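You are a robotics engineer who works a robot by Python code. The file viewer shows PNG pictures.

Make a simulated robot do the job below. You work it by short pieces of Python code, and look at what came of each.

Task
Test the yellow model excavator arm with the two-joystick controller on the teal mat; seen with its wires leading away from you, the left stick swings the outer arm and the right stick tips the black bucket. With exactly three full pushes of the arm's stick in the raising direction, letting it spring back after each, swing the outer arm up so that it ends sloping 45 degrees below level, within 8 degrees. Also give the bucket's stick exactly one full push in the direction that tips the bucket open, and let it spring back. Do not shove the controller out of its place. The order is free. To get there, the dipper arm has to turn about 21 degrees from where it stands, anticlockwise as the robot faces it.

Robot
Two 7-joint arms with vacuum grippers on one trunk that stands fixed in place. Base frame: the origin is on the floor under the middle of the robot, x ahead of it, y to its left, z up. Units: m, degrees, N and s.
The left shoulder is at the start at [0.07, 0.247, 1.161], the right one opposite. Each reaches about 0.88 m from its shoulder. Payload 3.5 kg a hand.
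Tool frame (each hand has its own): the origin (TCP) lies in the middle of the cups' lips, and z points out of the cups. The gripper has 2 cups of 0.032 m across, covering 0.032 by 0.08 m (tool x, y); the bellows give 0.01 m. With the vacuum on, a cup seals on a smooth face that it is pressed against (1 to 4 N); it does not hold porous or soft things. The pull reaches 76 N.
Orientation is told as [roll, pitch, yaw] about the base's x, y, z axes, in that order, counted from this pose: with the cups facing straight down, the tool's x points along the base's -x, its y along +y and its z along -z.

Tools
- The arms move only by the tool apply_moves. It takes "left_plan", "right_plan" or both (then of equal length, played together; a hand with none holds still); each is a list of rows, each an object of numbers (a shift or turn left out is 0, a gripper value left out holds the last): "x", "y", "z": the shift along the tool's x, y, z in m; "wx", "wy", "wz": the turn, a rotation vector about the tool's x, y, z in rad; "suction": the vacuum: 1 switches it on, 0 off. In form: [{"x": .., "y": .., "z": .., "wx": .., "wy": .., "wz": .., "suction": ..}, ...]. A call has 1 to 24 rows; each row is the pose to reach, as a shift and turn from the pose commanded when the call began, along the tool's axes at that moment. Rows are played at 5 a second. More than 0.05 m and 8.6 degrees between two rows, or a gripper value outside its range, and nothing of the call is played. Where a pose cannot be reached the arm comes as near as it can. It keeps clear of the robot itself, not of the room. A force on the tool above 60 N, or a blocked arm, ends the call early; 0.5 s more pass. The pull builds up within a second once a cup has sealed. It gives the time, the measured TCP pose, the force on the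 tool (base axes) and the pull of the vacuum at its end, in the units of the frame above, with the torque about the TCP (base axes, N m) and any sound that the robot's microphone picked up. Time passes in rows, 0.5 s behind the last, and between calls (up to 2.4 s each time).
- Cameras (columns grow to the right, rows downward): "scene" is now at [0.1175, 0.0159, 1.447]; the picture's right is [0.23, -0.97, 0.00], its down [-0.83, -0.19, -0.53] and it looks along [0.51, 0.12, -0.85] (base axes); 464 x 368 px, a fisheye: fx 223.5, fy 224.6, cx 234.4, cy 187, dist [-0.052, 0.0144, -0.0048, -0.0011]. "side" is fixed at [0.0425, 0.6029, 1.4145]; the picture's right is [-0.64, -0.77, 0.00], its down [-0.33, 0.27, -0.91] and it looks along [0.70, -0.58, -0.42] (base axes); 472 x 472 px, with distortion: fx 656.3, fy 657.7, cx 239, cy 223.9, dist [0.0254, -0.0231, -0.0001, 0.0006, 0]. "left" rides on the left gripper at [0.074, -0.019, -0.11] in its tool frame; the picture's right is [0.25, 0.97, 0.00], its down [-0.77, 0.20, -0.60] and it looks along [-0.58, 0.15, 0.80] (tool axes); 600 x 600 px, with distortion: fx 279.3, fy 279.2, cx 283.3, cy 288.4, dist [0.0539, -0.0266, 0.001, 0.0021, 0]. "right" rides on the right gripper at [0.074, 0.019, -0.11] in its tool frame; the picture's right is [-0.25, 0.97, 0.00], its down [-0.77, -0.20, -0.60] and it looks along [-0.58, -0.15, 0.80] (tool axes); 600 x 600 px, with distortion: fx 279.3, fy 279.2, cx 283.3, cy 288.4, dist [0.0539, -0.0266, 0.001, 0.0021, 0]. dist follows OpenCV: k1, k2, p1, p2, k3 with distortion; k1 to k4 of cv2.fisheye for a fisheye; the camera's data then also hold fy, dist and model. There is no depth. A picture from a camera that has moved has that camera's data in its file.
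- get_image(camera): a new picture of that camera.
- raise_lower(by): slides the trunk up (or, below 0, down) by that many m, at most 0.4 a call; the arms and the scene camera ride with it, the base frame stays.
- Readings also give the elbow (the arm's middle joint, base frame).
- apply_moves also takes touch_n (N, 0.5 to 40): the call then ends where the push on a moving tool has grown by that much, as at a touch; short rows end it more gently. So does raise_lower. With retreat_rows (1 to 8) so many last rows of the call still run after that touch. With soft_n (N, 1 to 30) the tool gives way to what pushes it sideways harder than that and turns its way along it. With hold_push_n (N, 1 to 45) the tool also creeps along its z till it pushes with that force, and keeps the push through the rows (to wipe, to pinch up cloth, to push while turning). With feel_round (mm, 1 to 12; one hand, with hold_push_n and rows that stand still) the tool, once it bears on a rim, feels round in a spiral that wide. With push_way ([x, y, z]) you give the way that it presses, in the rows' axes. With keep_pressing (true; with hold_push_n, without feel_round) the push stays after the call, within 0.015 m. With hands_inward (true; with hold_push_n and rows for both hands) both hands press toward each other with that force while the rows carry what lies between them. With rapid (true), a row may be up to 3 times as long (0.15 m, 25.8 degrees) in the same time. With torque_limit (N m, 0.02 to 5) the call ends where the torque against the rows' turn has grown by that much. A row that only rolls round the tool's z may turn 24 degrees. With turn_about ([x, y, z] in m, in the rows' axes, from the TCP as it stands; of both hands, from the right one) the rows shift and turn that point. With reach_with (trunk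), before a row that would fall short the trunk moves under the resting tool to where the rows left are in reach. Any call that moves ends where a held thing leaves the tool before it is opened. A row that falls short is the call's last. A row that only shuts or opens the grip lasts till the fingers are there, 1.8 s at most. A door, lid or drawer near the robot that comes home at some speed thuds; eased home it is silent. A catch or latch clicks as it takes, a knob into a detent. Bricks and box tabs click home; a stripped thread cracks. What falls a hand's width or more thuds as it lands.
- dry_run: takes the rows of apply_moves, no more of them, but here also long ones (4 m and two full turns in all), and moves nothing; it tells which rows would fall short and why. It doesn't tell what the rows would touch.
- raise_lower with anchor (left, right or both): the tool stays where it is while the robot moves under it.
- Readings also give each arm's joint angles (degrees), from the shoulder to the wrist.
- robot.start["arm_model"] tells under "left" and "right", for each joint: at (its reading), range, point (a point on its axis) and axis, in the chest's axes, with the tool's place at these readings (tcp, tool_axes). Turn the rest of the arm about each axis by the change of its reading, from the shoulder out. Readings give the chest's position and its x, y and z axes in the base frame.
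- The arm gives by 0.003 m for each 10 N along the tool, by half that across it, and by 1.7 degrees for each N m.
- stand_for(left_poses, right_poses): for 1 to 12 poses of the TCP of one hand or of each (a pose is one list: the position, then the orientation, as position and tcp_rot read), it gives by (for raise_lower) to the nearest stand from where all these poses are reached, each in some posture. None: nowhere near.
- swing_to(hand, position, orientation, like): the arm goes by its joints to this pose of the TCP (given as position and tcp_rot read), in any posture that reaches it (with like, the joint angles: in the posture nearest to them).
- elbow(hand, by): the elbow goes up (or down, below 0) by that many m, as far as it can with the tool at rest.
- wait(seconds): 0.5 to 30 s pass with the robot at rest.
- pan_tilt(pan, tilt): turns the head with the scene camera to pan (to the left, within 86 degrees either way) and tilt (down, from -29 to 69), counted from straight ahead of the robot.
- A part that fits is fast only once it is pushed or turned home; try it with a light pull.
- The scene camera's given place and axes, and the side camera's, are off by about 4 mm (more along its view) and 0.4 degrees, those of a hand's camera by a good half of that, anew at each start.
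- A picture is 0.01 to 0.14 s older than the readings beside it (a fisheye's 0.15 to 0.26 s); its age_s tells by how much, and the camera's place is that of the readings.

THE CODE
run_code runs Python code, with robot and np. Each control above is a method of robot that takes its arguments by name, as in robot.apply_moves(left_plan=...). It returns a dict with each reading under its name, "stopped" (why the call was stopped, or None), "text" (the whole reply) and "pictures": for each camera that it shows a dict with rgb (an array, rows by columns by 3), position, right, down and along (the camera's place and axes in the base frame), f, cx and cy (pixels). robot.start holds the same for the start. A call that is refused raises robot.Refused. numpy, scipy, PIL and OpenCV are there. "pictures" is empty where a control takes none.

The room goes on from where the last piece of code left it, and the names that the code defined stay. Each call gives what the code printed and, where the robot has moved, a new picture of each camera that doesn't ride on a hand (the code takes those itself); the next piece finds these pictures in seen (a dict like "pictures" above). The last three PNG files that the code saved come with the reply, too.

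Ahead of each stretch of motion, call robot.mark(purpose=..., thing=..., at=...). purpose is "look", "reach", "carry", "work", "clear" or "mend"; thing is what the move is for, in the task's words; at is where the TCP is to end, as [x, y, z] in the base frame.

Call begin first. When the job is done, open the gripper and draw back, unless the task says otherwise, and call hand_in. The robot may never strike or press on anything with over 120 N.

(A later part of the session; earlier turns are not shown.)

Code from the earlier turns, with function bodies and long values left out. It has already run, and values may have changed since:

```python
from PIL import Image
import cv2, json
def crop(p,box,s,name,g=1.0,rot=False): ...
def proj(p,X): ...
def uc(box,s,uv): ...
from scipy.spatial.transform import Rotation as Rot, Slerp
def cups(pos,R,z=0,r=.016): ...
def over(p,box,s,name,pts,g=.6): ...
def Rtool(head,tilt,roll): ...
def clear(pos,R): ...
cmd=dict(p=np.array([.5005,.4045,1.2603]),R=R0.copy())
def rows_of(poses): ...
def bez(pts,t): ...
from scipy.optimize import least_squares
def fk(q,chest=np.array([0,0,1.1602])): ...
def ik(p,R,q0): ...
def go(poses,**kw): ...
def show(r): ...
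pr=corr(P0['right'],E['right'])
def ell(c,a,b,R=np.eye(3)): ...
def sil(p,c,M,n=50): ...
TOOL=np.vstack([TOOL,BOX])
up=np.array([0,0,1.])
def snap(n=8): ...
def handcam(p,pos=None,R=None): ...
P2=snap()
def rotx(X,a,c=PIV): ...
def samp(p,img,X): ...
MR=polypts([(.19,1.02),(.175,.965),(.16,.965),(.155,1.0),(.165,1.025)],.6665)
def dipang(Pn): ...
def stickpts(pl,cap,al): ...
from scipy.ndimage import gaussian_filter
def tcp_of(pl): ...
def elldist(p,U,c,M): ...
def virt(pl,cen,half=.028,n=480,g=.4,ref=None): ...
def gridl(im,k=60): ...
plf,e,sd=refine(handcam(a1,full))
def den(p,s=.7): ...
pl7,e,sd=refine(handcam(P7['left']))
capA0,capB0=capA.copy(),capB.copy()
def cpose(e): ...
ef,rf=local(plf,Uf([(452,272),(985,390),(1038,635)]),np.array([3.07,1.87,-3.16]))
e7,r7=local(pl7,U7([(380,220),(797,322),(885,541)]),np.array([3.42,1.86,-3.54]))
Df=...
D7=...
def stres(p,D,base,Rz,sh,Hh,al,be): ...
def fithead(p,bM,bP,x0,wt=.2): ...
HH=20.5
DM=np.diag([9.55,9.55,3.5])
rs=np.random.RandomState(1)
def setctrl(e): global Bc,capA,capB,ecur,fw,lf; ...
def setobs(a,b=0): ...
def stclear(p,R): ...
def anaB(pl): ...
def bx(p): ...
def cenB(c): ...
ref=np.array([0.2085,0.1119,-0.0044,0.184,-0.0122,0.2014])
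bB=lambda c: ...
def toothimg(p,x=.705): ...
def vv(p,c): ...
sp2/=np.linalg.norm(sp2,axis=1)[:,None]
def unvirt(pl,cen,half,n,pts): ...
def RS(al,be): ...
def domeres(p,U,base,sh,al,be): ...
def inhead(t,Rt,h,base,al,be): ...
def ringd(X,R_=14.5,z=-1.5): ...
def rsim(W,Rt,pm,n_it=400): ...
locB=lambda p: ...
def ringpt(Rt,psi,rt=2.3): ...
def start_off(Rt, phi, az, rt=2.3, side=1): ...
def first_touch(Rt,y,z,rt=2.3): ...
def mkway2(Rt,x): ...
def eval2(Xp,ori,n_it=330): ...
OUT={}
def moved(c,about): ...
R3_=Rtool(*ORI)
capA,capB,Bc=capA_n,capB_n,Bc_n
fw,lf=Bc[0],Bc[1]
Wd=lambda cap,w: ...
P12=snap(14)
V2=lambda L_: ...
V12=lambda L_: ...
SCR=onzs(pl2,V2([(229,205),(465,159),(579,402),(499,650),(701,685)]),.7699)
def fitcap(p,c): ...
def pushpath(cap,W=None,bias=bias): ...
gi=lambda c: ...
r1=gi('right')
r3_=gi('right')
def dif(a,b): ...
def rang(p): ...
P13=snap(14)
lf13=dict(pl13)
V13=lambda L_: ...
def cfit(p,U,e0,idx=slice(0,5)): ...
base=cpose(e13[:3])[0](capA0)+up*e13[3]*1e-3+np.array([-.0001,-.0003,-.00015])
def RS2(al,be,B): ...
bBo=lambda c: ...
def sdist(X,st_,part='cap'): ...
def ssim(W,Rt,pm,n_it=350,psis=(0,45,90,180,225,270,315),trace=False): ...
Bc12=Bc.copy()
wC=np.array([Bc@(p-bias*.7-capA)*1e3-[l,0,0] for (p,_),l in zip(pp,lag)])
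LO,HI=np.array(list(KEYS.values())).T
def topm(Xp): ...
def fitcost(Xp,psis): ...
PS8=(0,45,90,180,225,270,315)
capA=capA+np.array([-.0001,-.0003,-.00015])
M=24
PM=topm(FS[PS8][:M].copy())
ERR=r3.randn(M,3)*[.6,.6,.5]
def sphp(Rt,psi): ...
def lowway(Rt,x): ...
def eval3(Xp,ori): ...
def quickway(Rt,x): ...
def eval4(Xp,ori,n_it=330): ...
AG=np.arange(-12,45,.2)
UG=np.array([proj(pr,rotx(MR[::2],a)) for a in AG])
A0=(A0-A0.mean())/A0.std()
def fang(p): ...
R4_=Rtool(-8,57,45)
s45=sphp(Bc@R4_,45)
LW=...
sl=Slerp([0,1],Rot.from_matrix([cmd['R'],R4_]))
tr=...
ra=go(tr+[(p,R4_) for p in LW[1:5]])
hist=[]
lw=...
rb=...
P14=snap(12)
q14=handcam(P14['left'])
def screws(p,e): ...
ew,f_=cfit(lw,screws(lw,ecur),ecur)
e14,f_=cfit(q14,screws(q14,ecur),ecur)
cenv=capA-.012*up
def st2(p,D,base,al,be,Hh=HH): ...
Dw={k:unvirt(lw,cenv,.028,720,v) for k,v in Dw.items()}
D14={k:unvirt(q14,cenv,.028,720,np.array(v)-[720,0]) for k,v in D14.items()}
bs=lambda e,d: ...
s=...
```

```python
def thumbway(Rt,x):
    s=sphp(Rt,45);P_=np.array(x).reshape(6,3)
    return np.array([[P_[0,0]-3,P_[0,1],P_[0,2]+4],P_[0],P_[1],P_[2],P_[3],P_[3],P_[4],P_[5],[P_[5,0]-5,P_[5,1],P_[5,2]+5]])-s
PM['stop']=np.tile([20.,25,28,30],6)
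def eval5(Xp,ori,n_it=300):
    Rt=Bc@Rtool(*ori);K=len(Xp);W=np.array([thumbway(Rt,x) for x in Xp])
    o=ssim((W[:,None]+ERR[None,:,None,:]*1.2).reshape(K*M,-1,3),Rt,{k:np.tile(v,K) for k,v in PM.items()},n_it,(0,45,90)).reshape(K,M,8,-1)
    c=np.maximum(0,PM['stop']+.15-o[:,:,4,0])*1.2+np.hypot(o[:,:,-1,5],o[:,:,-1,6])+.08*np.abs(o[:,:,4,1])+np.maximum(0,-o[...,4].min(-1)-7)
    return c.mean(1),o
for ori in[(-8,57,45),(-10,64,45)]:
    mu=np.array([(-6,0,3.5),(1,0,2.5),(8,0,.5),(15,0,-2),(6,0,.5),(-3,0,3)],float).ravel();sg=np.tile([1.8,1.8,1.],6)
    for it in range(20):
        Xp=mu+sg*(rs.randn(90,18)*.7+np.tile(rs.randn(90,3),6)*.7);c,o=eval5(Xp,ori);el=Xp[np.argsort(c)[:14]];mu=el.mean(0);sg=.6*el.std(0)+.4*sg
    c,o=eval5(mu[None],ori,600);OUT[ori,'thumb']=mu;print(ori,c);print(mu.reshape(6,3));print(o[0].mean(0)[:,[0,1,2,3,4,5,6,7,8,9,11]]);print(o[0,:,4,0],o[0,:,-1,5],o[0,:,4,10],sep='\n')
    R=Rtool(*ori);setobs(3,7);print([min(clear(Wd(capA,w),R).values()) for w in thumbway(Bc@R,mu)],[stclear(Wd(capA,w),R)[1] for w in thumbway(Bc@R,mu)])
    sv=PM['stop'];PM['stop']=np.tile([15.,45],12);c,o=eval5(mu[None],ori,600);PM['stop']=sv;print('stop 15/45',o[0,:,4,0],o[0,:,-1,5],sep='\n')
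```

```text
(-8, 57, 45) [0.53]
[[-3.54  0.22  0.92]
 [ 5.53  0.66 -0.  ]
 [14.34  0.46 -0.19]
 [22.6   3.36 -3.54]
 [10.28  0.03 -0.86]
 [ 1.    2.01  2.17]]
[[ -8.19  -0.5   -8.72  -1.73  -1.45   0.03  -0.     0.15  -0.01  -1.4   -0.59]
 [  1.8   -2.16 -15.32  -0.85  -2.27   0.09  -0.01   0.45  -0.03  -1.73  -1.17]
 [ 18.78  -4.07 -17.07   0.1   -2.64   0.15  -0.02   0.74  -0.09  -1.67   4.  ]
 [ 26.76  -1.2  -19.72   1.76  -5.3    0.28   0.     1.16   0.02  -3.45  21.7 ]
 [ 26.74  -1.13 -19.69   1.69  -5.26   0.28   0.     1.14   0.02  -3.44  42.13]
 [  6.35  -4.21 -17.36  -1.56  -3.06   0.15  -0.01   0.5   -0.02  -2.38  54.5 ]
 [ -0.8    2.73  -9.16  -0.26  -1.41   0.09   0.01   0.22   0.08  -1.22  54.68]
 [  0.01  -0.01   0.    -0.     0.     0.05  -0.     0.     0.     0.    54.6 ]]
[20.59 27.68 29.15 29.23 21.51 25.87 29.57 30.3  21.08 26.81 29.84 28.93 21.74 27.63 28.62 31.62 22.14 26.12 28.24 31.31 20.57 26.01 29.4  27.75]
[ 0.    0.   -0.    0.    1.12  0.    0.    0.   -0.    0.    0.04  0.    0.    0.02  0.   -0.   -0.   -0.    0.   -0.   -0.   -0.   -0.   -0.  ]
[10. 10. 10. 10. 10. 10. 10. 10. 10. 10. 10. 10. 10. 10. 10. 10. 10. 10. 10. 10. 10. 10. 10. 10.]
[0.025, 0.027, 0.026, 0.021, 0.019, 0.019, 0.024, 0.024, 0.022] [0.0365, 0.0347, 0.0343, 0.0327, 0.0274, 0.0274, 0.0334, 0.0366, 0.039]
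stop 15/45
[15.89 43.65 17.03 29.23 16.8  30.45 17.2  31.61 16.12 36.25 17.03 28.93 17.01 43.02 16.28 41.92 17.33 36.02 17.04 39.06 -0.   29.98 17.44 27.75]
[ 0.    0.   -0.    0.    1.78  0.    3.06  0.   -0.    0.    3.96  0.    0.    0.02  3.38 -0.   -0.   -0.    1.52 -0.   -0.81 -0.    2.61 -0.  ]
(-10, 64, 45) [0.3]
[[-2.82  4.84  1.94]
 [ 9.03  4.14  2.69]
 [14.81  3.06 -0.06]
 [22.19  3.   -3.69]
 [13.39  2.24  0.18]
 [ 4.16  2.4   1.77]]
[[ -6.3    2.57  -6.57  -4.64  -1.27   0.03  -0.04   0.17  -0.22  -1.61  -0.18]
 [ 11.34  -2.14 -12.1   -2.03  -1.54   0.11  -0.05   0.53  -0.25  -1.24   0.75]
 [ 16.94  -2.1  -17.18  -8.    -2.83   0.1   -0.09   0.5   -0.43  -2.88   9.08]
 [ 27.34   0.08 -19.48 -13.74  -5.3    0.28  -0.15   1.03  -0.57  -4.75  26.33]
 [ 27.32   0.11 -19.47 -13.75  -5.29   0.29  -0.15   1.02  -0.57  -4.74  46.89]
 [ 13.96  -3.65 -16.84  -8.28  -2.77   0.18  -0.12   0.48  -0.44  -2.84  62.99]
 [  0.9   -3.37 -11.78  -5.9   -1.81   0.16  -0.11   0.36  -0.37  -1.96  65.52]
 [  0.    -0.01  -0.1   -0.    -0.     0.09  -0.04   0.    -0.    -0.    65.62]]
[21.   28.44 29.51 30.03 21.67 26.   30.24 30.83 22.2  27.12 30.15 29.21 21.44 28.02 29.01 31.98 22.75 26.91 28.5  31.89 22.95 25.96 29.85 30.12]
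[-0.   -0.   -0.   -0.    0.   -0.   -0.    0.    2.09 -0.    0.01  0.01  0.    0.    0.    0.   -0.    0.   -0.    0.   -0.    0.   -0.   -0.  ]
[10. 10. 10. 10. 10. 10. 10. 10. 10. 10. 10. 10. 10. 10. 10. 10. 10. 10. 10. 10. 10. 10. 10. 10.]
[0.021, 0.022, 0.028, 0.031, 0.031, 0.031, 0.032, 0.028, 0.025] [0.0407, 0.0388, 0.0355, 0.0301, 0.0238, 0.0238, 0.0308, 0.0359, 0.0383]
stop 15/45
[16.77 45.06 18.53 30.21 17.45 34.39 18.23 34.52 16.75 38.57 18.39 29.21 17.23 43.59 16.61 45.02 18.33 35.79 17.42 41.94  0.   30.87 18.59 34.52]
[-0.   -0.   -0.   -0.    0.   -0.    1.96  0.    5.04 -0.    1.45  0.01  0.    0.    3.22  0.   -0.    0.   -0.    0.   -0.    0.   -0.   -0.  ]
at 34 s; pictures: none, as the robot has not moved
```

```python
tiles=[];box=(300,225,390,315);s_=8
im0=cv2.resize(255*(den(lf13,.6)['rgb'][box[1]:box[3],box[0]:box[2]].clip(0,120)/120.)**.5,None,fx=s_,fy=s_,interpolation=cv2.INTER_CUBIC).clip(0,255).astype(np.uint8)
im=im0.copy()
for (al,be),col in zip([(15,3),(21,3),(24,9),(15,12)],[(255,0,0),(255,255,0),(0,128,255),(255,0,255)]):
    Rs=RS2(al,be,Bc12);pv=base-HH*1e-3*up
    for u in proj(lf13,np.vstack([sil(lf13,*ell(pv+Rs@up*HH*1e-3,.0096,.0035,Rs)),sil(lf13,*ell(pv+Rs@up*.0055,.0123,.0065,Rs))])):
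        c=(u-np.array(box[:2])+.5)*s_-.5;cv2.circle(im,(int(c[0]),int(c[1])),2,col,-1)
Image.fromarray(np.hstack([im0,im])).save('a.png')
for psis in((45,225,315),PS8):
  for lo,hi in((14.5,15.5),(19.5,20.5)):
    L2,H2=LO.copy(),HI.copy();L2[8],H2[8]=lo,hi;Xp=L2+(H2-L2)*rs.rand(2000,len(LO))
    for it in range(14):
        c,a,b,cc=fitcost(Xp,psis);i=np.argsort(c)[:60];el=Xp[i];best=(c[i[0]],cc[i[0]])
        Xp=np.vstack([el[:20],np.clip(rs.multivariate_normal(el.mean(0),np.cov(el.T)*1.3,580),L2,H2)])
    print(psis,lo,best[0],el[0]);print(best[1][[2,3,5]])
```

```text
(45, 225, 315) 14.5 36.25241319937377 [59.87  0.63  0.56  0.87  0.3   0.44  2.58 14.7  15.06  0.8   0.66  0.21  0.56  0.46 -0.32 -0.26  0.2   0.85]
[[10.12  3.9  -3.98 -7.66 -2.    0.09 -0.    0.44 -0.02 -1.16 10.    1.81 10.12]
 [15.17  3.52 -5.68 -9.23 -2.7   0.15 -0.02  0.62 -0.06 -1.47 10.   10.18 15.28]
 [ 0.   -0.   -0.   -0.    0.   -0.    0.    0.    0.    0.    0.   14.31 15.28]]
(45, 225, 315) 19.5 34.56119675693699 [64.25  0.69  0.58  0.26  0.41  0.12  2.83 14.8  19.86  0.75  0.21 -0.33 -0.42 -0.59 -0.31  0.9   0.14  0.01]
[[10.4   3.66 -4.15 -7.72 -2.37  0.09  0.    0.45  0.02 -1.2  10.    1.97 10.4 ]
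 [18.19  4.11 -6.15 -9.2  -2.99  0.12  0.    0.62  0.02 -1.39 10.   11.29 18.21]
 [ 0.   -0.   -0.    0.   -0.    0.    0.    0.    0.    0.    0.   15.33 18.21]]
(0, 45, 90, 180, 225, 270, 315) 14.5 38.529820993519934 [56.38  0.42  0.46  0.9   0.43  0.4   2.14 14.36 15.03  0.63  0.42  0.44  0.54  0.98  0.66  0.49  0.46 -0.99]
[[  14.86    9.08   -1.86   -6.71   -2.59    0.1     0.07    0.49    0.41   -1.78  110.      7.27   15.11]
 [  15.49   12.56   -6.05   -8.99   -2.83    0.14    0.07    0.68    0.35   -1.65 1110.     17.14   15.62]
 [  -0.     -0.      0.      0.     -0.      0.      0.      0.      0.      0.      0.     21.38   15.62]]
(0, 45, 90, 180, 225, 270, 315) 19.5 33.35954118232348 [60.05  0.5   0.54  0.21  0.54  0.16  3.   15.   19.74  0.78  0.5   0.04 -0.26  0.19  0.54 -1.   -0.24 -0.15]
[[ 19.73   1.31   2.99  -7.56  -4.36   0.13   0.17   0.65   0.86  -3.01  10.     8.16  19.73]
 [ 19.83  10.12  -7.08 -10.05  -3.22   1.82   1.28   0.93   0.25  -1.84 110.    21.7   20.19]
 [ -0.    -0.    -0.     0.    -0.     2.16   1.36   0.     0.     0.     0.    28.66  20.19]]
at 34 s; pictures: a.png
```

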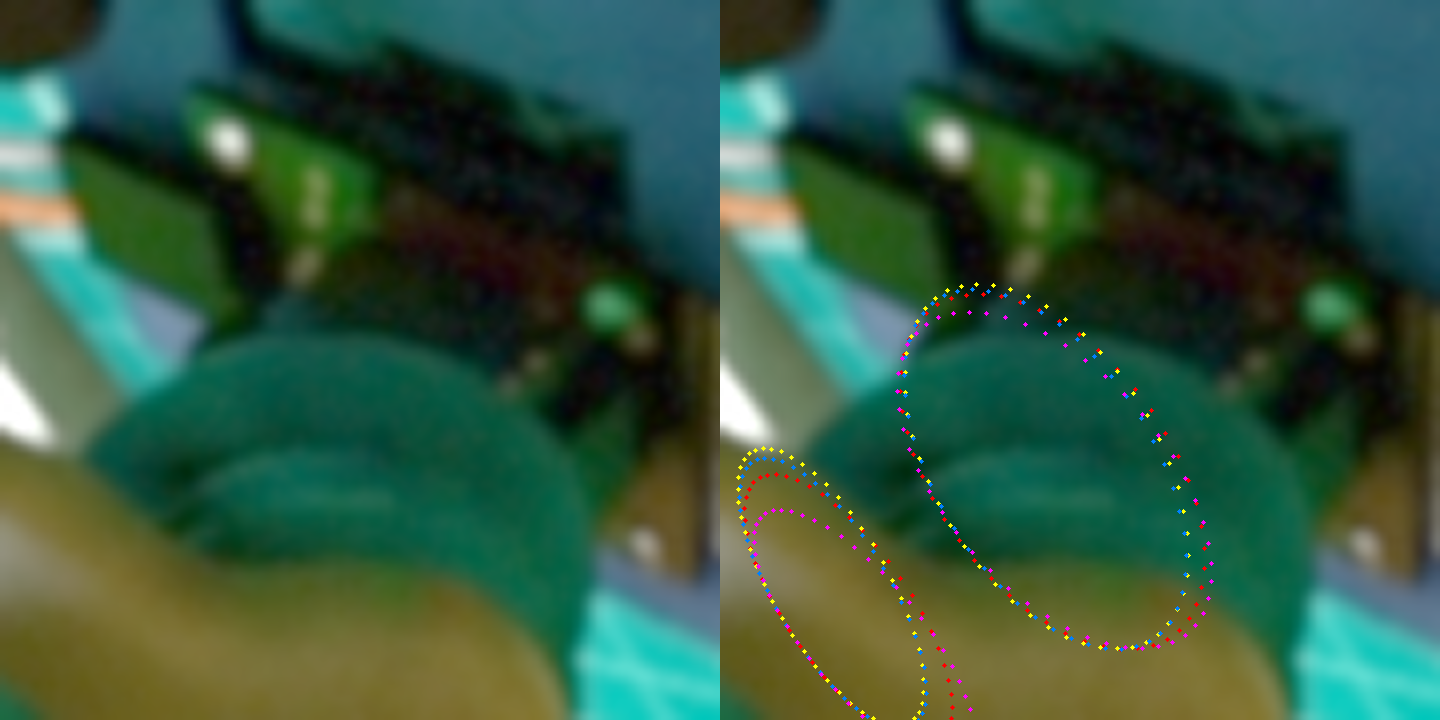

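```python
PM['tl']=np.random.RandomState(11).uniform(11,35,M)
def eval5(Xp,ori,n_it=300):
    Rt=Bc@Rtool(*ori);K=len(Xp);W=np.array([thumbway(Rt,x) for x in Xp])
    o=ssim((W[:,None]+ERR[None,:,None,:]*1.3).reshape(K*M,-1,3),Rt,{k:np.tile(v,K) for k,v in PM.items()},n_it,(0,45,90)).reshape(K,M,8,-1)
    c=np.maximum(0,PM['stop']+.15-o[:,:,4,0])*1.2+np.hypot(o[:,:,-1,5],o[:,:,-1,6])+.08*np.abs(o[:,:,4,1])+np.maximum(0,-o[...,4].min(-1)-6)+.3*np.maximum(0,-o[...,0].min(-1)-2)+.3*np.maximum(0,-o[...,9].min(-1)-3.5)
    return c.mean(1),o
for ori in[(-8,57,45),(-10,65,45),(-12,73,45)]:
    mu=np.array([(-5,1,4),(3,1,3),(10,1,1),(18,2,-2.5),(9,1,1),(0,1,3.5)],float).ravel();sg=np.tile([2,1.8,1.],6)
    for it in range(26):
        Xp=mu+sg*(rs.randn(90,18)*.7+np.tile(rs.randn(90,3),6)*.7);c,o=eval5(Xp,ori);el=Xp[np.argsort(c)[:14]];mu=el.mean(0);sg=.55*el.std(0)+.47*sg
    c,o=eval5(mu[None],ori,600);OUT[ori,'thumb']=mu;print(ori,c);print(mu.reshape(6,3));print(o[0].mean(0)[:,[0,1,2,3,4,5,6,7,8,9,11]]);print(o[0,:,4,0],o[0,:,-1,5],sep='\n')
    R=Rtool(*ori);print([min(clear(Wd(capA,w),R).values()) for w in thumbway(Bc@R,mu)],[stclear(Wd(capA,w),R)[1] for w in thumbway(Bc@R,mu)])
    sv=PM['stop'];PM['stop']=np.tile([15.,45],12);c,o=eval5(mu[None],ori,600);PM['stop']=sv;print('stop 15/45',o[0,:,4,0],o[0,:,-1,5],sep='\n')
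```

```text
(-8, 57, 45) [1.35]
[[-9.45  0.13  4.37]
 [ 3.87 -1.46  2.63]
 [ 8.9   0.48  0.72]
 [21.66  3.47 -3.24]
 [ 8.61 -0.32  0.76]
 [ 1.04 -1.    3.1 ]]
[[ -0.06   0.01  -0.07  -0.02  -0.     0.    -0.     0.    -0.    -0.02   0.  ]
 [  9.91  -4.29  -9.94   0.05  -1.03   0.1   -0.03   0.52  -0.16  -0.56   1.07]
 [ 12.12  -2.1  -14.81   0.65  -2.16   0.13  -0.     0.65  -0.02  -1.34   6.73]
 [ 26.2   -0.84 -20.95   3.05  -4.69   0.46   0.03   1.21   0.06  -2.8   20.9 ]
 [ 26.17  -0.79 -20.93   2.98  -4.67   0.47   0.03   1.19   0.06  -2.82  41.09]
 [ 10.53  -3.4  -14.45  -0.04  -2.11   0.35   0.     0.58  -0.06  -1.4   54.11]
 [  5.4   -2.54  -7.62  -0.13  -0.84   0.3   -0.     0.35  -0.08  -0.6   56.97]
 [  0.     0.    -0.     0.     0.     0.23   0.01   0.     0.     0.    57.3 ]]
[21.71 27.95 28.42 27.73 21.06 24.   29.87 24.9  20.25 25.27 28.04 31.96 20.51 25.07 29.4  28.59 22.57 26.4  28.46 31.18 20.37 25.2  28.85 30.23]
[ 1.69  0.29 -0.   -0.    1.88  0.   -0.   -0.   -0.    0.   -0.    0.    0.05  0.   -0.   -0.    1.58  0.02 -0.   -0.   -0.    0.    0.    0.  ]
[0.023, 0.025, 0.026, 0.025, 0.019, 0.019, 0.025, 0.026, 0.023] [0.0384, 0.0364, 0.0337, 0.0345, 0.028, 0.028, 0.0338, 0.0342, 0.0367]
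stop 15/45
[16.59 45.24 16.31 27.73 16.17 24.   17.03 24.9  15.6  27.38 15.49 45.19 15.73 26.87 16.15 28.59 17.35 36.84 16.8  38.87 15.7  27.76 16.68 31.13]
[ 3.65  0.   -0.   -0.    3.82  0.    3.91 -0.    0.   -0.    4.92  0.    3.43  0.    4.87 -0.    3.65 -0.    2.87 -0.    0.    0.    3.69  0.  ]
(-10, 65, 45) [1.54]
[[-9.97  2.87  3.97]
 [-0.3  -1.28  3.92]
 [ 7.93 -0.46  1.87]
 [21.2   3.11 -0.96]
 [ 8.18  0.61  2.06]
 [-1.06  1.67  4.58]]
[[ -0.02   0.01  -0.04  -0.02  -0.     0.     0.     0.     0.    -0.01   0.  ]
 [  6.72  -6.01  -6.65  -1.3   -0.57   0.08  -0.05   0.39  -0.27  -0.43   0.24]
 [ 11.1   -5.56 -14.38  -2.53  -2.15   0.14  -0.04   0.68  -0.18  -1.65   3.59]
 [ 26.24  -1.36 -20.71  -1.42  -4.46   0.64  -0.03   1.32  -0.09  -3.    17.22]
 [ 26.23  -1.23 -20.65  -1.55  -4.44   0.68  -0.03   1.3   -0.08  -3.01  37.34]
 [ 10.77  -3.17 -13.97  -2.01  -2.07   0.55  -0.04   0.64  -0.13  -1.59  50.85]
 [  5.1   -0.13  -4.49   0.53  -0.35   0.47  -0.01   0.27  -0.01  -0.23  53.77]
 [ -0.    -0.     0.    -0.     0.     0.42  -0.01   0.     0.     0.    53.83]]
[21.8  27.79 28.57 26.98 21.2  24.4  30.24 24.82 20.49 25.17 27.91 32.53 20.52 25.19 29.36 27.55 23.   26.63 28.47 31.89 20.6  25.27 29.05 30.11]
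[ 2.76  1.96  0.   -0.    0.58  0.    0.34  0.    0.    0.    0.01 -0.    0.    0.    1.09 -0.    1.88  1.45 -0.    0.    0.   -0.    0.   -0.  ]
[0.02, 0.021, 0.029, 0.032, 0.031, 0.031, 0.031, 0.026, 0.023] [0.0405, 0.0386, 0.0336, 0.0328, 0.0259, 0.0259, 0.0338, 0.0366, 0.0392]
stop 15/45
[16.62 45.13 16.27 26.98 16.33 24.4  17.07 24.82 15.64 26.11 15.52 45.25 15.86 26.25 15.94 27.55 17.72 -0.   17.12 42.1  15.94 27.17 16.93 30.57]
[ 4.91  0.    3.95 -0.    2.46  0.    5.44  0.    2.52  0.    4.34 -0.    1.58  0.    6.86 -0.    3.99  0.    1.4   0.    0.   -0.    2.82  0.  ]
(-12, 73, 45) [0.17]
[[-5.4   7.56  4.63]
 [-1.4   3.54  3.27]
 [ 8.14  4.85  1.51]
 [17.08  4.02 -0.1 ]
 [ 6.88  3.47  2.3 ]
 [-1.1   6.34  5.45]]
[[ -0.02   0.07  -0.06  -0.09  -0.     0.    -0.     0.01  -0.    -0.03   0.  ]
 [  1.25  -3.58  -4.41  -6.3   -0.8    0.06  -0.09   0.29  -0.42  -1.4    0.  ]
 [ 12.67   1.82 -10.94 -10.65  -1.98   0.11  -0.11   0.56  -0.57  -2.67   2.02]
 [ 26.33  -0.19 -15.09 -12.59  -2.83   0.16  -0.13   0.79  -0.65  -3.49  17.64]
 [ 26.33  -0.18 -15.07 -12.59  -2.83   0.16  -0.13   0.79  -0.65  -3.48  38.23]
 [ 11.34  -2.22  -9.85  -9.51  -1.72   0.11  -0.11   0.52  -0.54  -2.31  53.36]
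 [  1.06  -0.5   -0.83  -0.13  -0.01   0.01  -0.01   0.05  -0.03  -0.05  55.54]
 [ -0.     0.     0.     0.     0.     0.    -0.     0.     0.     0.    55.54]]
[21.66 26.6  28.35 30.08 20.5  25.29 29.03 29.82 20.62 25.38 28.24 30.91 20.26 25.38 28.16 30.22 22.76 25.47 28.08 30.42 20.84 25.44 28.24 30.1 ]
[ 0.02 -0.    0.    0.    0.   -0.    0.   -0.   -0.   -0.    0.    0.   -0.    0.    0.   -0.    0.   -0.    0.    0.    0.    0.   -0.    0.  ]
[0.014, 0.015, 0.02, 0.022, 0.027, 0.027, 0.023, 0.018, 0.016] [0.044, 0.042, 0.0373, 0.0325, 0.0257, 0.0257, 0.0336, 0.0406, 0.0433]
stop 15/45
[16.4  33.47 15.87 31.19 15.7  29.2  17.33 29.82 15.85 34.7  15.54 39.53 15.43 35.17 15.76 35.95 18.43 29.65 15.98 36.39 16.07 32.8  16.38 31.14]
[ 2.58 -0.   -0.   -0.   -0.   -0.    1.73 -0.    0.   -0.   -0.   -0.    0.   -0.    3.64 -0.    0.   -0.   -0.   -0.   -0.    0.    0.   -0.  ]
at 34 s; pictures: none, as the robot has not moved
```

```python
setctrl(e14[:3]);capA=bs(e14,np.array([-.45,-.39,-.07]));print(capA*1e3)
O5=(-8,72,45);R5_=Rtool(*O5)
mu=OUT[(-12,73,45),'thumb'].copy();mu[:3]=(-6,5,5);mu[-3:]=(-1.5,5,5.2);sg=np.tile([1,1,.6],6)
for it in range(14):
    Xp=mu+sg*(rs.randn(90,18)*.7+np.tile(rs.randn(90,3),6)*.7);c,o=eval5(Xp,O5);c=c+.08*Xp[:,1::3].std(1);el=Xp[np.argsort(c)[:14]];mu=el.mean(0);sg=.55*el.std(0)+.45*sg
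c,o=eval5(mu[None],O5,600);MT=mu;print(c);print(mu.reshape(6,3));print(o[0].mean(0)[:,[0,1,2,3,4,5,6,7,8,9,11]]);print(o[0,:,4,0],o[0,:,-1,5],sep='\n')
WT=thumbway(Bc@R5_,MT)
for w in WT: print(clear(Wd(capA,w),R5_),(Wd(capA,w)+TOOL@R5_.T)[:,2].min().round(3))
# sensitivity to larger errors
for d in[(0,0,1.2),(0,0,-1.2),(1.8,0,0),(-1.8,0,0),(0,2,0),(0,-2,0)]:
    o=ssim(WT[None]+ERR[:,None,:]*.5+np.array(d),Bc@R5_,PM,400,(0,45,90));print(d,np.sort(o[:,4,0]-PM['stop'])[:5],o[:,-1,5].max())
# transit: keep the rim point steady while turning
s0_=cmd['p']+sphp(cmd['R'],45)*1e-3;s1_=Wd(capA,WT[0])+sphp(R5_,45)*1e-3;sl=Slerp([0,1],Rot.from_matrix([cmd['R'],R5_]))
tr=[(s0_+(s1_-s0_)*t+up*.002*np.sin(np.pi*t)-sphp(sl(t).as_matrix(),45)*1e-3,sl(t).as_matrix()) for t in(.15,.45,.75,.93,1)]
print([(min(clear(*q).values()),stclear(*q)) for q in tr])
print(robot.dry_run(left_plan=rows_of(tr+[(Wd(capA,w),R5_) for w in WT[1:]]))['text'])
print(fk(ik(Wd(capA,WT[4]),R5_,np.array(rb['left_joint angles'])))[2][3:])
```

```text
[731.78 253.06 796.66]
[0.21]
[[-5.3   5.69  4.92]
 [-2.44  3.75  3.68]
 [ 7.71  4.56  1.89]
 [17.7   3.67  0.13]
 [ 7.71  4.37  2.81]
 [-1.25  4.36  4.96]]
[[ -0.16   0.29  -0.31  -0.41  -0.02   0.    -0.     0.02  -0.01  -0.14   0.  ]
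 [  0.09  -1.03  -3.56  -4.66  -0.68   0.05  -0.05   0.23  -0.25  -1.19   0.  ]
 [ 10.54   2.54 -11.31  -9.78  -2.03   0.11  -0.09   0.56  -0.43  -2.64   1.15]
 [ 26.38   0.05 -15.55 -12.1   -2.96   0.16  -0.1    0.8   -0.51  -3.51  15.51]
 [ 26.37   0.05 -15.53 -12.1   -2.96   0.16  -0.1    0.8   -0.5   -3.51  36.09]
 [ 11.69   0.35 -10.44  -7.    -1.7    0.11  -0.07   0.54  -0.35  -2.06  51.  ]
 [  2.36  -1.32  -2.41  -1.14  -0.21   0.03  -0.02   0.16  -0.11  -0.33  53.17]
 [ -0.     0.     0.     0.    -0.     0.    -0.     0.     0.     0.    53.17]]
[21.83 26.87 28.34 30.09 20.51 25.27 29.16 29.77 20.63 25.35 28.21 31.   20.23 25.35 28.32 30.19 22.89 25.68 28.07 30.49 20.83 25.41 28.21 30.08]
[ 0.01 -0.   -0.    0.    0.    0.   -0.   -0.    0.    0.    0.    0.    0.    0.    0.    0.   -0.   -0.   -0.    0.   -0.    0.    0.   -0.  ]
{'boom': 0.022, 'dip': 0.089, 'buck': 0.054, 'vise': 0.059} 0.803
{'boom': 0.023, 'dip': 0.091, 'buck': 0.053, 'vise': 0.058} 0.799
{'boom': 0.026, 'dip': 0.089, 'buck': 0.051, 'vise': 0.06} 0.798
{'boom': 0.028, 'dip': 0.085, 'buck': 0.044, 'vise': 0.063} 0.796
{'boom': 0.034, 'dip': 0.079, 'buck': 0.038, 'vise': 0.068} 0.794
{'boom': 0.034, 'dip': 0.079, 'buck': 0.038, 'vise': 0.068} 0.794
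{'boom': 0.029, 'dip': 0.084, 'buck': 0.043, 'vise': 0.064} 0.797
{'boom': 0.025, 'dip': 0.088, 'buck': 0.049, 'vise': 0.061} 0.799
{'boom': 0.024, 'dip': 0.087, 'buck': 0.052, 'vise': 0.061} 0.804
(0, 0, 1.2) [-30.01 -30.   -20.01  -1.41  -0.02] 8.624961083114613e-06
(0, 0, -1.2) [0.16 0.17 0.21 0.22 0.27] 0.00011312685091979802
(1.8, 0, 0) [-30.   -28.03 -20.   -20.     0.25] 3.43763422279153e-05
(-1.8, 0, 0) [-4.   -3.49 -2.48 -1.32 -0.66] 9.274265721614938e-06
(0, 2, 0) [-29.99 -20.02   0.02   0.03   0.14] 0.9960286021232605
(0, -2, 0) [0.09 0.15 0.17 0.22 0.23] 3.0362232791958377e-05
[(0.025, [0.0051, 0.0402]), (0.023, [0.0059, 0.0414]), (0.023, [0.0056, 0.0421]), (0.022, [0.005, 0.0422]), (0.022, [0.0046, 0.0423])]
every row is in reach
[[0.43 0.25 1.18]
 [0.55 0.27 0.96]
 [0.58 0.25 0.88]
 [0.63 0.25 0.87]]
at 34 s; pictures: scene, side
```

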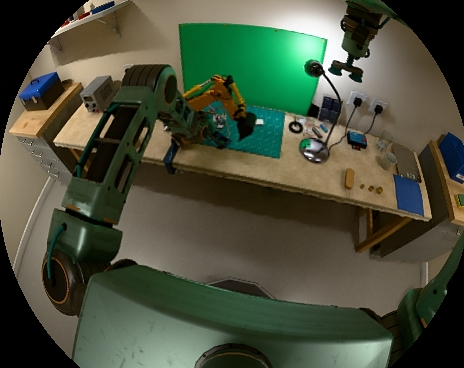

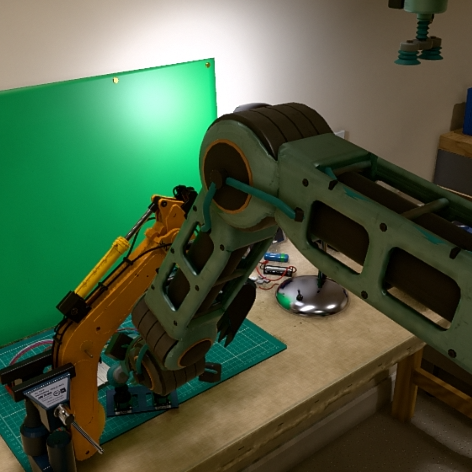

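```python
SH=np.array([-.5,-1.,-.6]);WT=thumbway(Bc@R5_,MT)+SH
for d in[(0,0,0),(0,0,1.2),(0,0,-1.2),(1.8,0,0),(-1.8,0,0),(0,2,0),(0,-2,0)]:
    o=ssim(WT[None]+ERR[:,None,:]*.5+np.array(d),Bc@R5_,PM,400,(0,45,90));print(d,np.sort(o[:,4,0]-PM['stop'])[:5],o[:,-1,5].max())
s1_=Wd(capA,WT[0])+sphp(R5_,45)*1e-3
tr=[(s0_+(s1_-s0_)*t+up*.002*np.sin(np.pi*t)-sphp(sl(t).as_matrix(),45)*1e-3,sl(t).as_matrix()) for t in(.15,.45,.75,.93,1)]
robot.mark(purpose='reach',thing="the arm's stick (left joystick)",at=[float(v) for v in tr[-1][0]])
r=go(tr);show(r)
P15=snap(10);q15=handcam(P15['left']);print(dipang(P15))
e15,f_=cfit(q15,screws(q15,ecur),ecur);print(e15,f_,e14)
cA=bs(e15,np.array([-.45,-.39,-.07]));print(cA*1e3,capA*1e3,fitcap(q15,cA))
over(q15,(200,60,440,340),4.4,'a.png',np.vstack([stickpts(q15,cA,0),cups(cmd['p'],cmd['R']),cpose(e15[:3])[0](SCR)+e15[3]*1e-3*up]),.45)
```

```text
(0, 0, 0) [0.06 0.08 0.12 0.13 0.17] 3.396654938114807e-05
(0, 0, 1.2) [-1.09  0.04  0.05  0.09  0.1 ] 1.4039374946150929e-05
(0, 0, -1.2) [-16.18  -1.89   0.03   0.06   0.09] 5.465757369995117
(1.8, 0, 0) [0.3  0.38 0.38 0.44 0.45] 0.013371058739721775
(-1.8, 0, 0) [-14.68 -12.51 -10.91  -9.94  -9.56] 2.4974291591206565e-05
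(0, 2, 0) [0.02 0.1  0.13 0.17 0.18] 1.5113608837127686
(0, -2, 0) [-18.32 -11.57  -3.53  -3.23   0.09] 9.28056106204167e-05
{'stopped': None, 'clock': 35.2, 'left_position': [0.735, 0.2434, 0.8351], 'left_tcp_rot': [-65.0, -42.3, 64.7], 'left_force': [0.0, 0.0, 0.1], 'left_torque': [0.01, -0.02, 0.02], 'chest position': [0.0001, 0.0005, 1.1597]} cmd [0.74 0.24 0.83] [-65.32 -42.26  64.83]
{'side': (3.0, 0.996), 'scene': (3.6, 0.957), 'right': (2.8, 0.985)}
[ 5.48  0.08 -4.04  0.16] [ 0.2 -0.3 -0.6 -0.   0.6  0.4  0.3  0.  -0.3 -0.1] [ 5.2   0.22 -3.85  0.15]
[732.07 252.78 796.67] [731.78 253.06 796.66] (76, array([-0.43,  0.04,  0.26]), np.float64(0.16713306906120926))
at 35 s; pictures: scene, side, a.png
```

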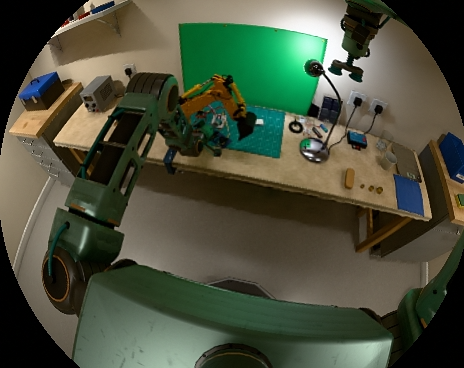

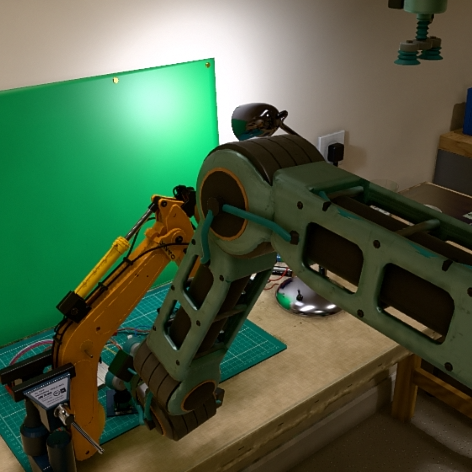

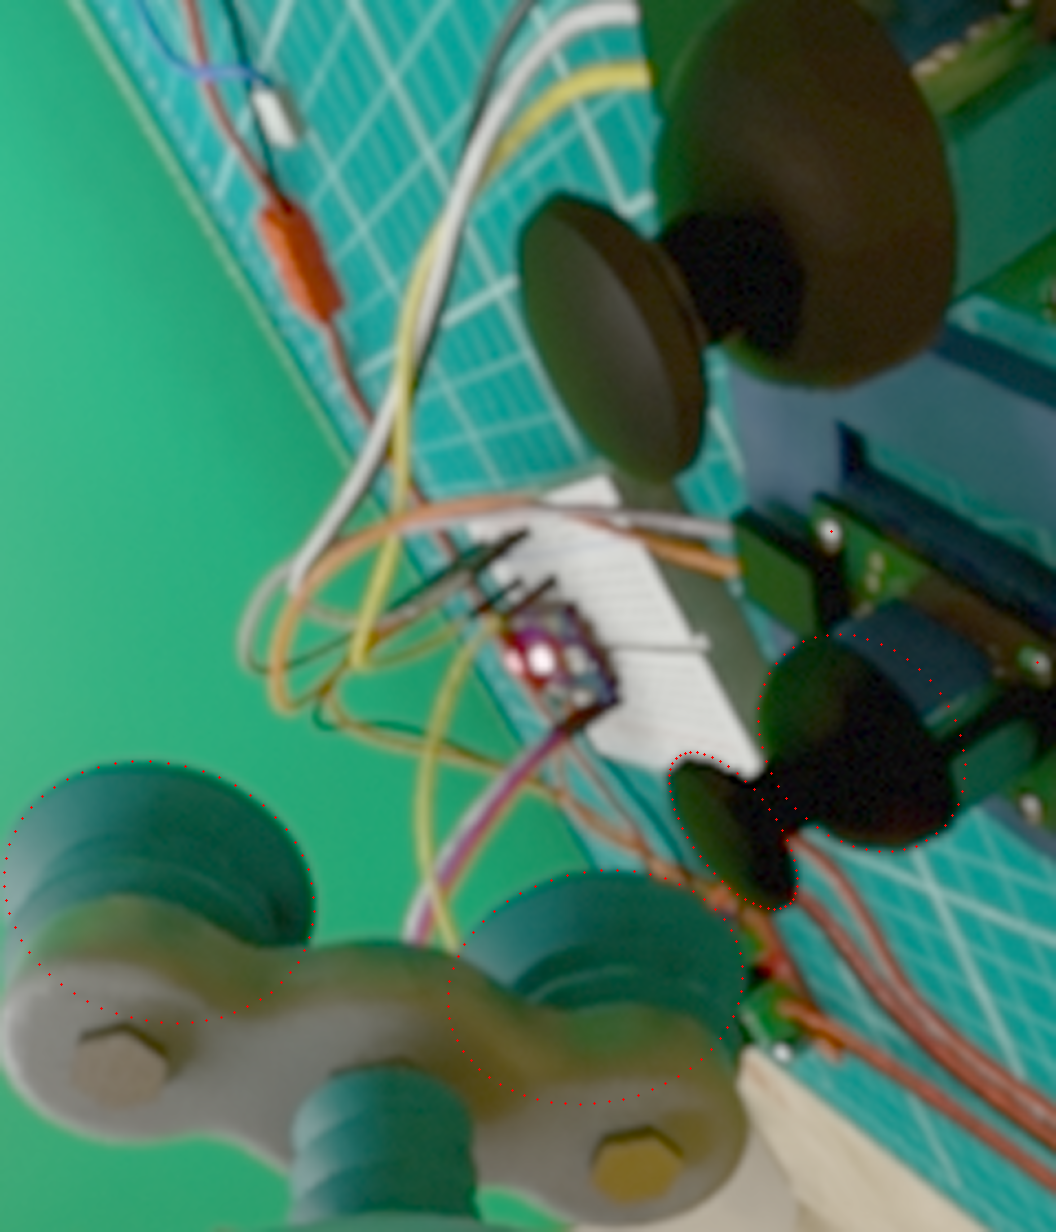

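```python
setctrl(e15[:3]);capA=cA+np.array([-.0002,0,.0001])
SH=np.array([.8,-.4,-.4]);WT=thumbway(Bc@R5_,MT)+SH
pp2=[(Wd(capA,w),R5_) for w in WT]
robot.mark(purpose='work',thing="the arm's stick: second full push in the raising direction",at=[float(v) for v in pp2[4][0]])
ra=go(pp2[1:5])
s1=gi('right');m1=gi('left');s2=gi('right')
rb=go(pp2[6:8]+[pp2[0]])
show(ra);show(rb)
P16=snap(8);q16=handcam(P16['left']);print(fang(P15['right']),fang(s1),fang(s2),fang(P16['right']),dipang(P16),s1['age_s'],s2['age_s'])
qm=handcam(m1,pp2[4][0])
Image.fromarray(np.hstack([gridl(virt(den(p,.45),capA-.010*up+.004*fw,.028,n=720,g=.38)) for p in(qm,q16)])).save('a.png')
crop(P16['scene'],(170,60,300,180),7,'b.png',.6)
crop(qm,(180,0,600,400),2.8,'c.png',.5)
```

```text
{'stopped': None, 'clock': 36.5, 'left_position': [0.7601, 0.2299, 0.8273], 'left_tcp_rot': [-64.8, -42.3, 64.5], 'left_force': [0.6, 0.2, 1.1], 'left_torque': [0.02, 0.03, -0.01], 'chest position': [0.0002, 0.0004, 1.1596]} cmd [0.74 0.24 0.83] [-65.32 -42.26  64.83]
{'stopped': None, 'clock': 38.0, 'left_position': [0.7369, 0.2422, 0.8356], 'left_tcp_rot': [-65.1, -42.3, 64.7], 'left_force': [0.5, -0.5, -0.7], 'left_torque': [0.0, 0.0, -0.01], 'chest position': [-0.0002, 0.0003, 1.1597]} cmd [0.74 0.24 0.83] [-65.32 -42.26  64.83]
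(2.7, 0.98) (8.3, 0.97) (11.7, 0.96) (17.7, 0.94) {'side': (16.6, 0.979), 'scene': (19.0, 0.843), 'right': (18.4, 0.945)} 0.033 0.02
at 38 s; pictures: scene, side, a.png, b.png, c.png
```

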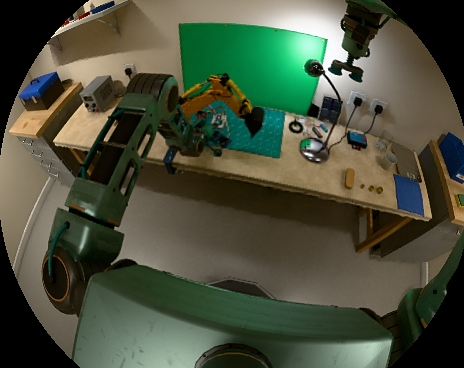

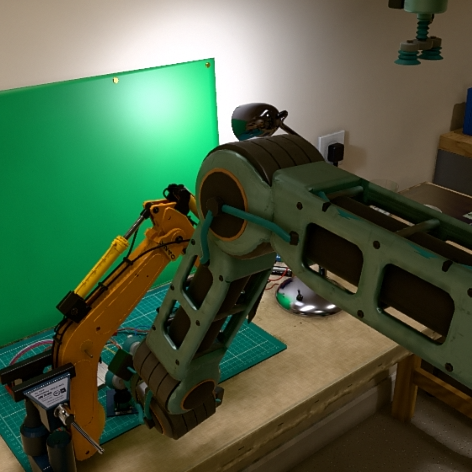

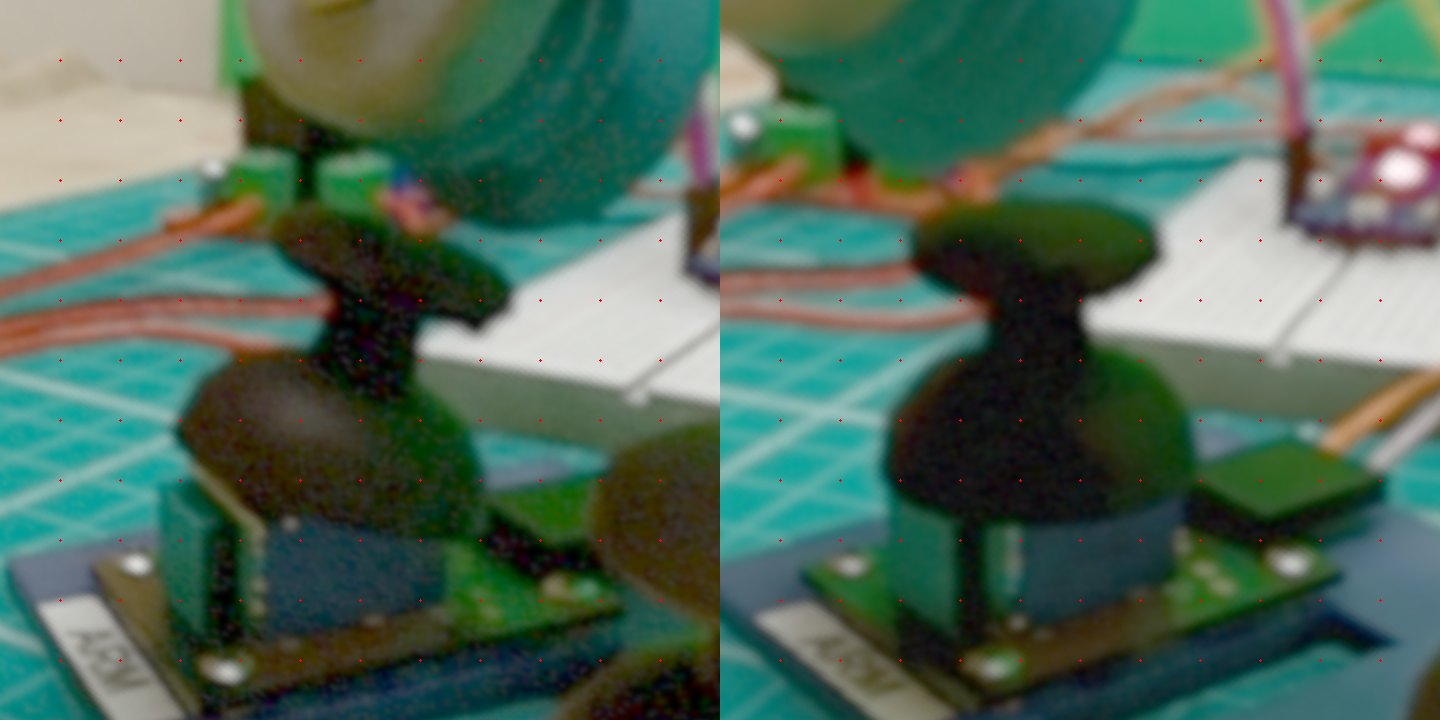

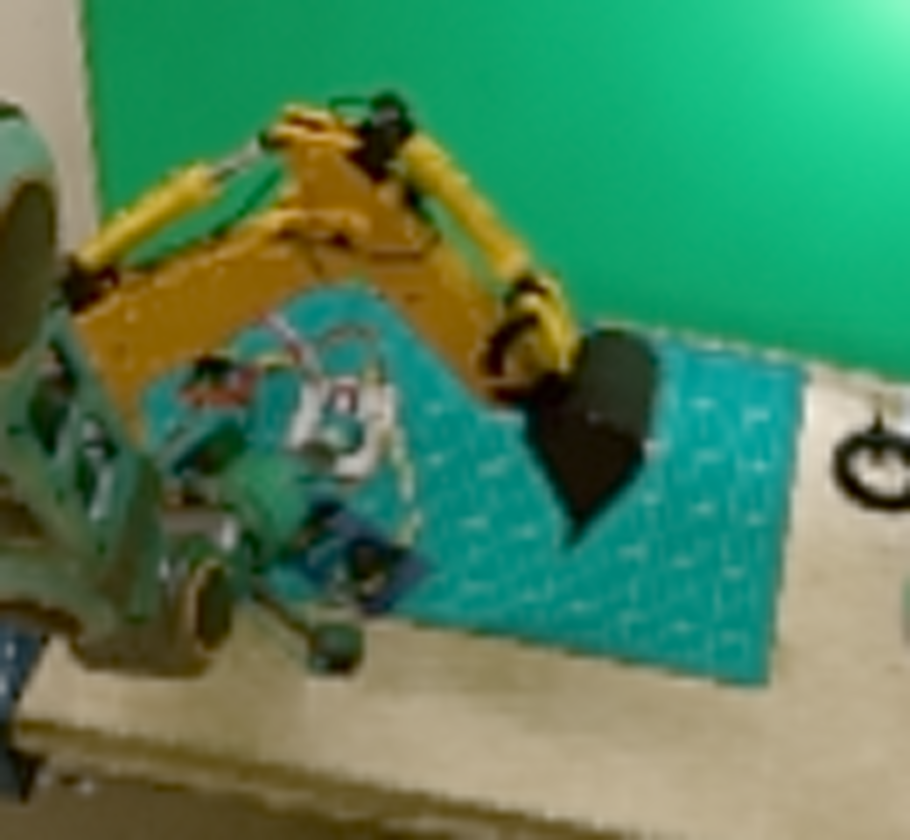

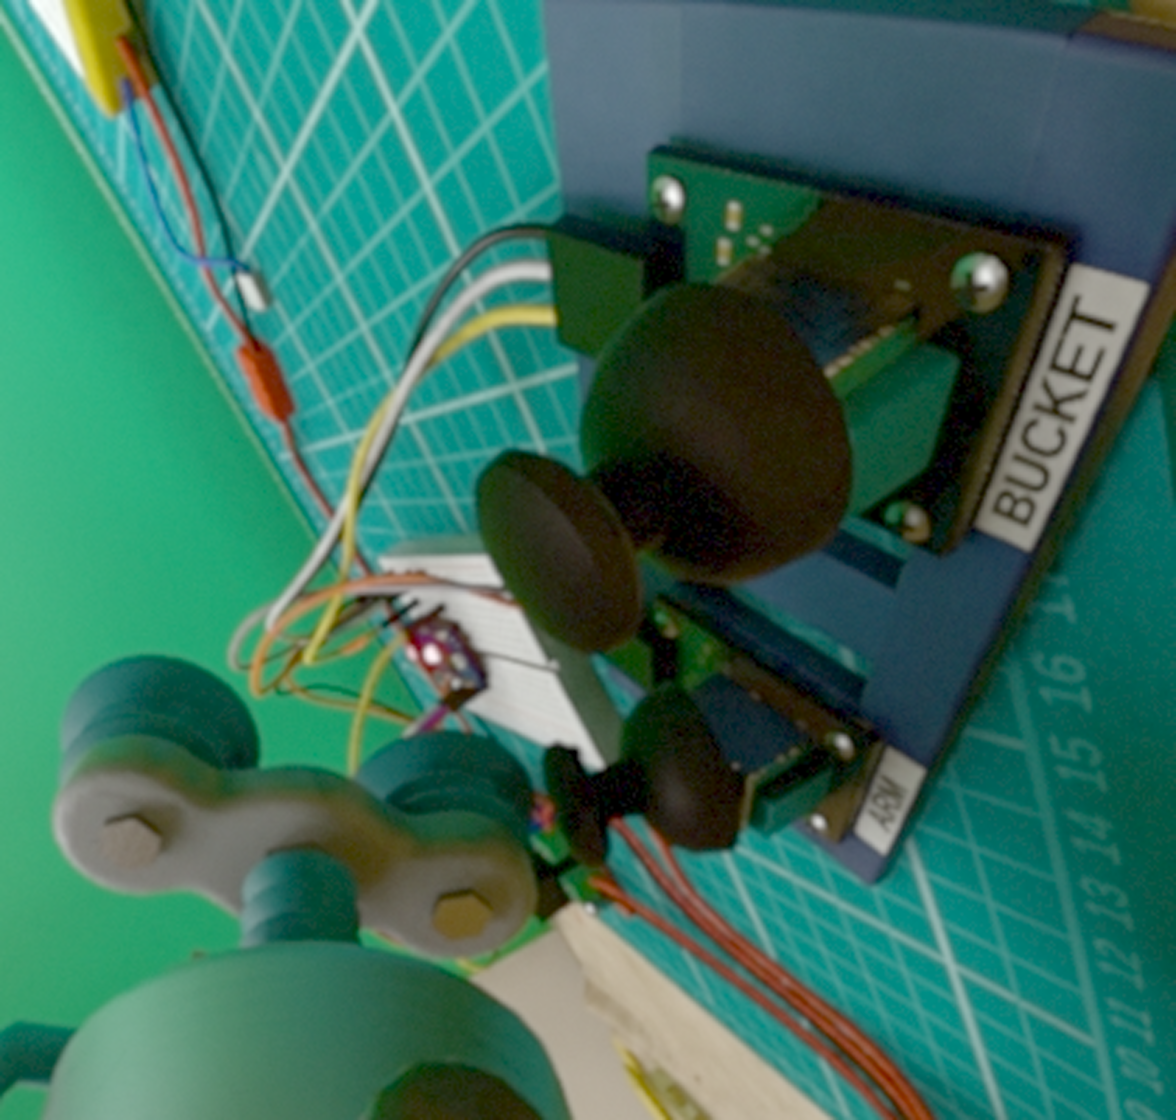

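```python
Vm=lambda L_:np.array([uc((180,0),2.8,q) for q in L_])
em,f_=cfit(qm,Vm([(667,198),(980,281),(908,521),(668,622),(838,743)]),ecur);print(em,f_);e16,f_=cfit(q16,screws(q16,ecur),ecur);print(e16,f_)
cenv=capA-.010*up+.004*fw
Dm=dict(cap=[(273,240),(285,213),(320,205),(370,215),(440,238),(485,268),(510,297),(500,316),(440,316),(300,268)],dome=[(180,425),(198,385),(230,360),(280,350),(420,378),(455,415),(478,460),(486,510)],neck=[(333,305),(322,335),(418,325),(414,345)])
D16=dict(cap=[(911,245),(930,215),(980,200),(1040,197),(1100,203),(1145,222),(1159,245),(1140,275),(930,273)],dome=[(884,465),(892,415),(920,375),(960,350),(1120,350),(1160,378),(1187,420),(1195,470)],neck=[(990,310),(988,330),(1083,305),(1084,325)])
Dm={k:unvirt(qm,cenv,.028,720,v) for k,v in Dm.items()};D16={k:unvirt(q16,cenv,.028,720,np.array(v)-[720,0]) for k,v in D16.items()}
def g(x):
    sh=x[6:];return np.r_[stres(qm,Dm,bs(em,x[:3]),cpose(em)[1],sh,x[5],x[3],x[4]),stres(q16,D16,bs(e16,x[:3]),cpose(e16)[1],sh,x[5],0,0),.15*x[:3],.05*(x[5]-20.5),.05*(sh-[12.3,8,16,3.5,9.6,3.5])]
s=least_squares(g,[0,0,0,22,0,20.5,12.3,8,16,3.5,9.6,3.5]);print(s.x,np.std(s.fun),np.sqrt(np.diag(np.linalg.inv(s.jac.T@s.jac)))[3:6]*np.std(s.fun));SHP=s.x.copy()
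hm=fithead(qm,Vm([(131,838)])[0],Vm([(462,913)])[0],[-5,-10,0,0,0,-2]);print(hm)
# refit the sliding push with this better shape (no lower rim points)
Df2=dict(Df);Df2['dome']=Df['dome'][[0,1,2,3,4,6,7,8,9,10,11]];D72=dict(D7);D72['dome']=D7['dome'][:10]
s2_=least_squares(lambda x:np.r_[stres(plf,Df2,cpose(ef)[0](capA0+x[:3]*1e-3),cpose(ef)[1],SHP[6:],SHP[5],x[3],x[4]),stres(pl7,D72,cpose(e7)[0](capA0+x[:3]*1e-3),cpose(e7)[1],SHP[6:],SHP[5],0,0),.15*x[:3]],[0,0,0,12,0]);print('sliding push',s2_.x,np.std(s2_.fun))
Xc,Xd,Xn=inhead(tcp_of(qm),R5_,hm[0]-ref,bs(em,SHP[:3]),SHP[3],SHP[4]);rr=np.hypot(Xc[:,0],Xc[:,1]);k=np.argmin(rr);print(rr[k],Xc[k],sp2[k]@DM)
for z in(0,-2,-4,-6,-8,-10,-12,-14,-16,-18):
    m=abs(Xc[:,2]-z)<.5
    if m.any(): print(z,rr[m].min().round(1),end='; ')
```

```text
[ 5.48  0.16 -4.06 -1.11] [ 0.5 -0.2 -0.9 -0.3  1.2  0.6 -0.1  0.7 -0.7 -0.5]
[ 5.61  0.2  -4.01 -0.48] [ 0.1 -0.4 -0.7  0.1  0.8  0.4  0.4  0.2 -0.4 -0.2]
[ 0.46  0.3   0.11 14.81 -7.3  21.03 12.35  8.88 17.05  3.53  9.49  2.67] 0.19848213949669916 [0.73 1.09 0.72]
(array([-2.68, -4.9 , -0.18,  0.8 , -0.28, -0.14]), np.float64(0.45963535360980873))
sliding push [ 0.74  0.09 -0.26  8.85 -3.78] 0.18642720149655298
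16.26810819323104 [ 10.24  12.64 -11.51] [2.88 2.24 3.23]
-4 18.6; -6 17.1; -8 16.6; -10 16.3; -12 16.3; -14 16.3; -16 16.6; -18 17.0;
at 38 s; pictures: none, as the robot has not moved
```

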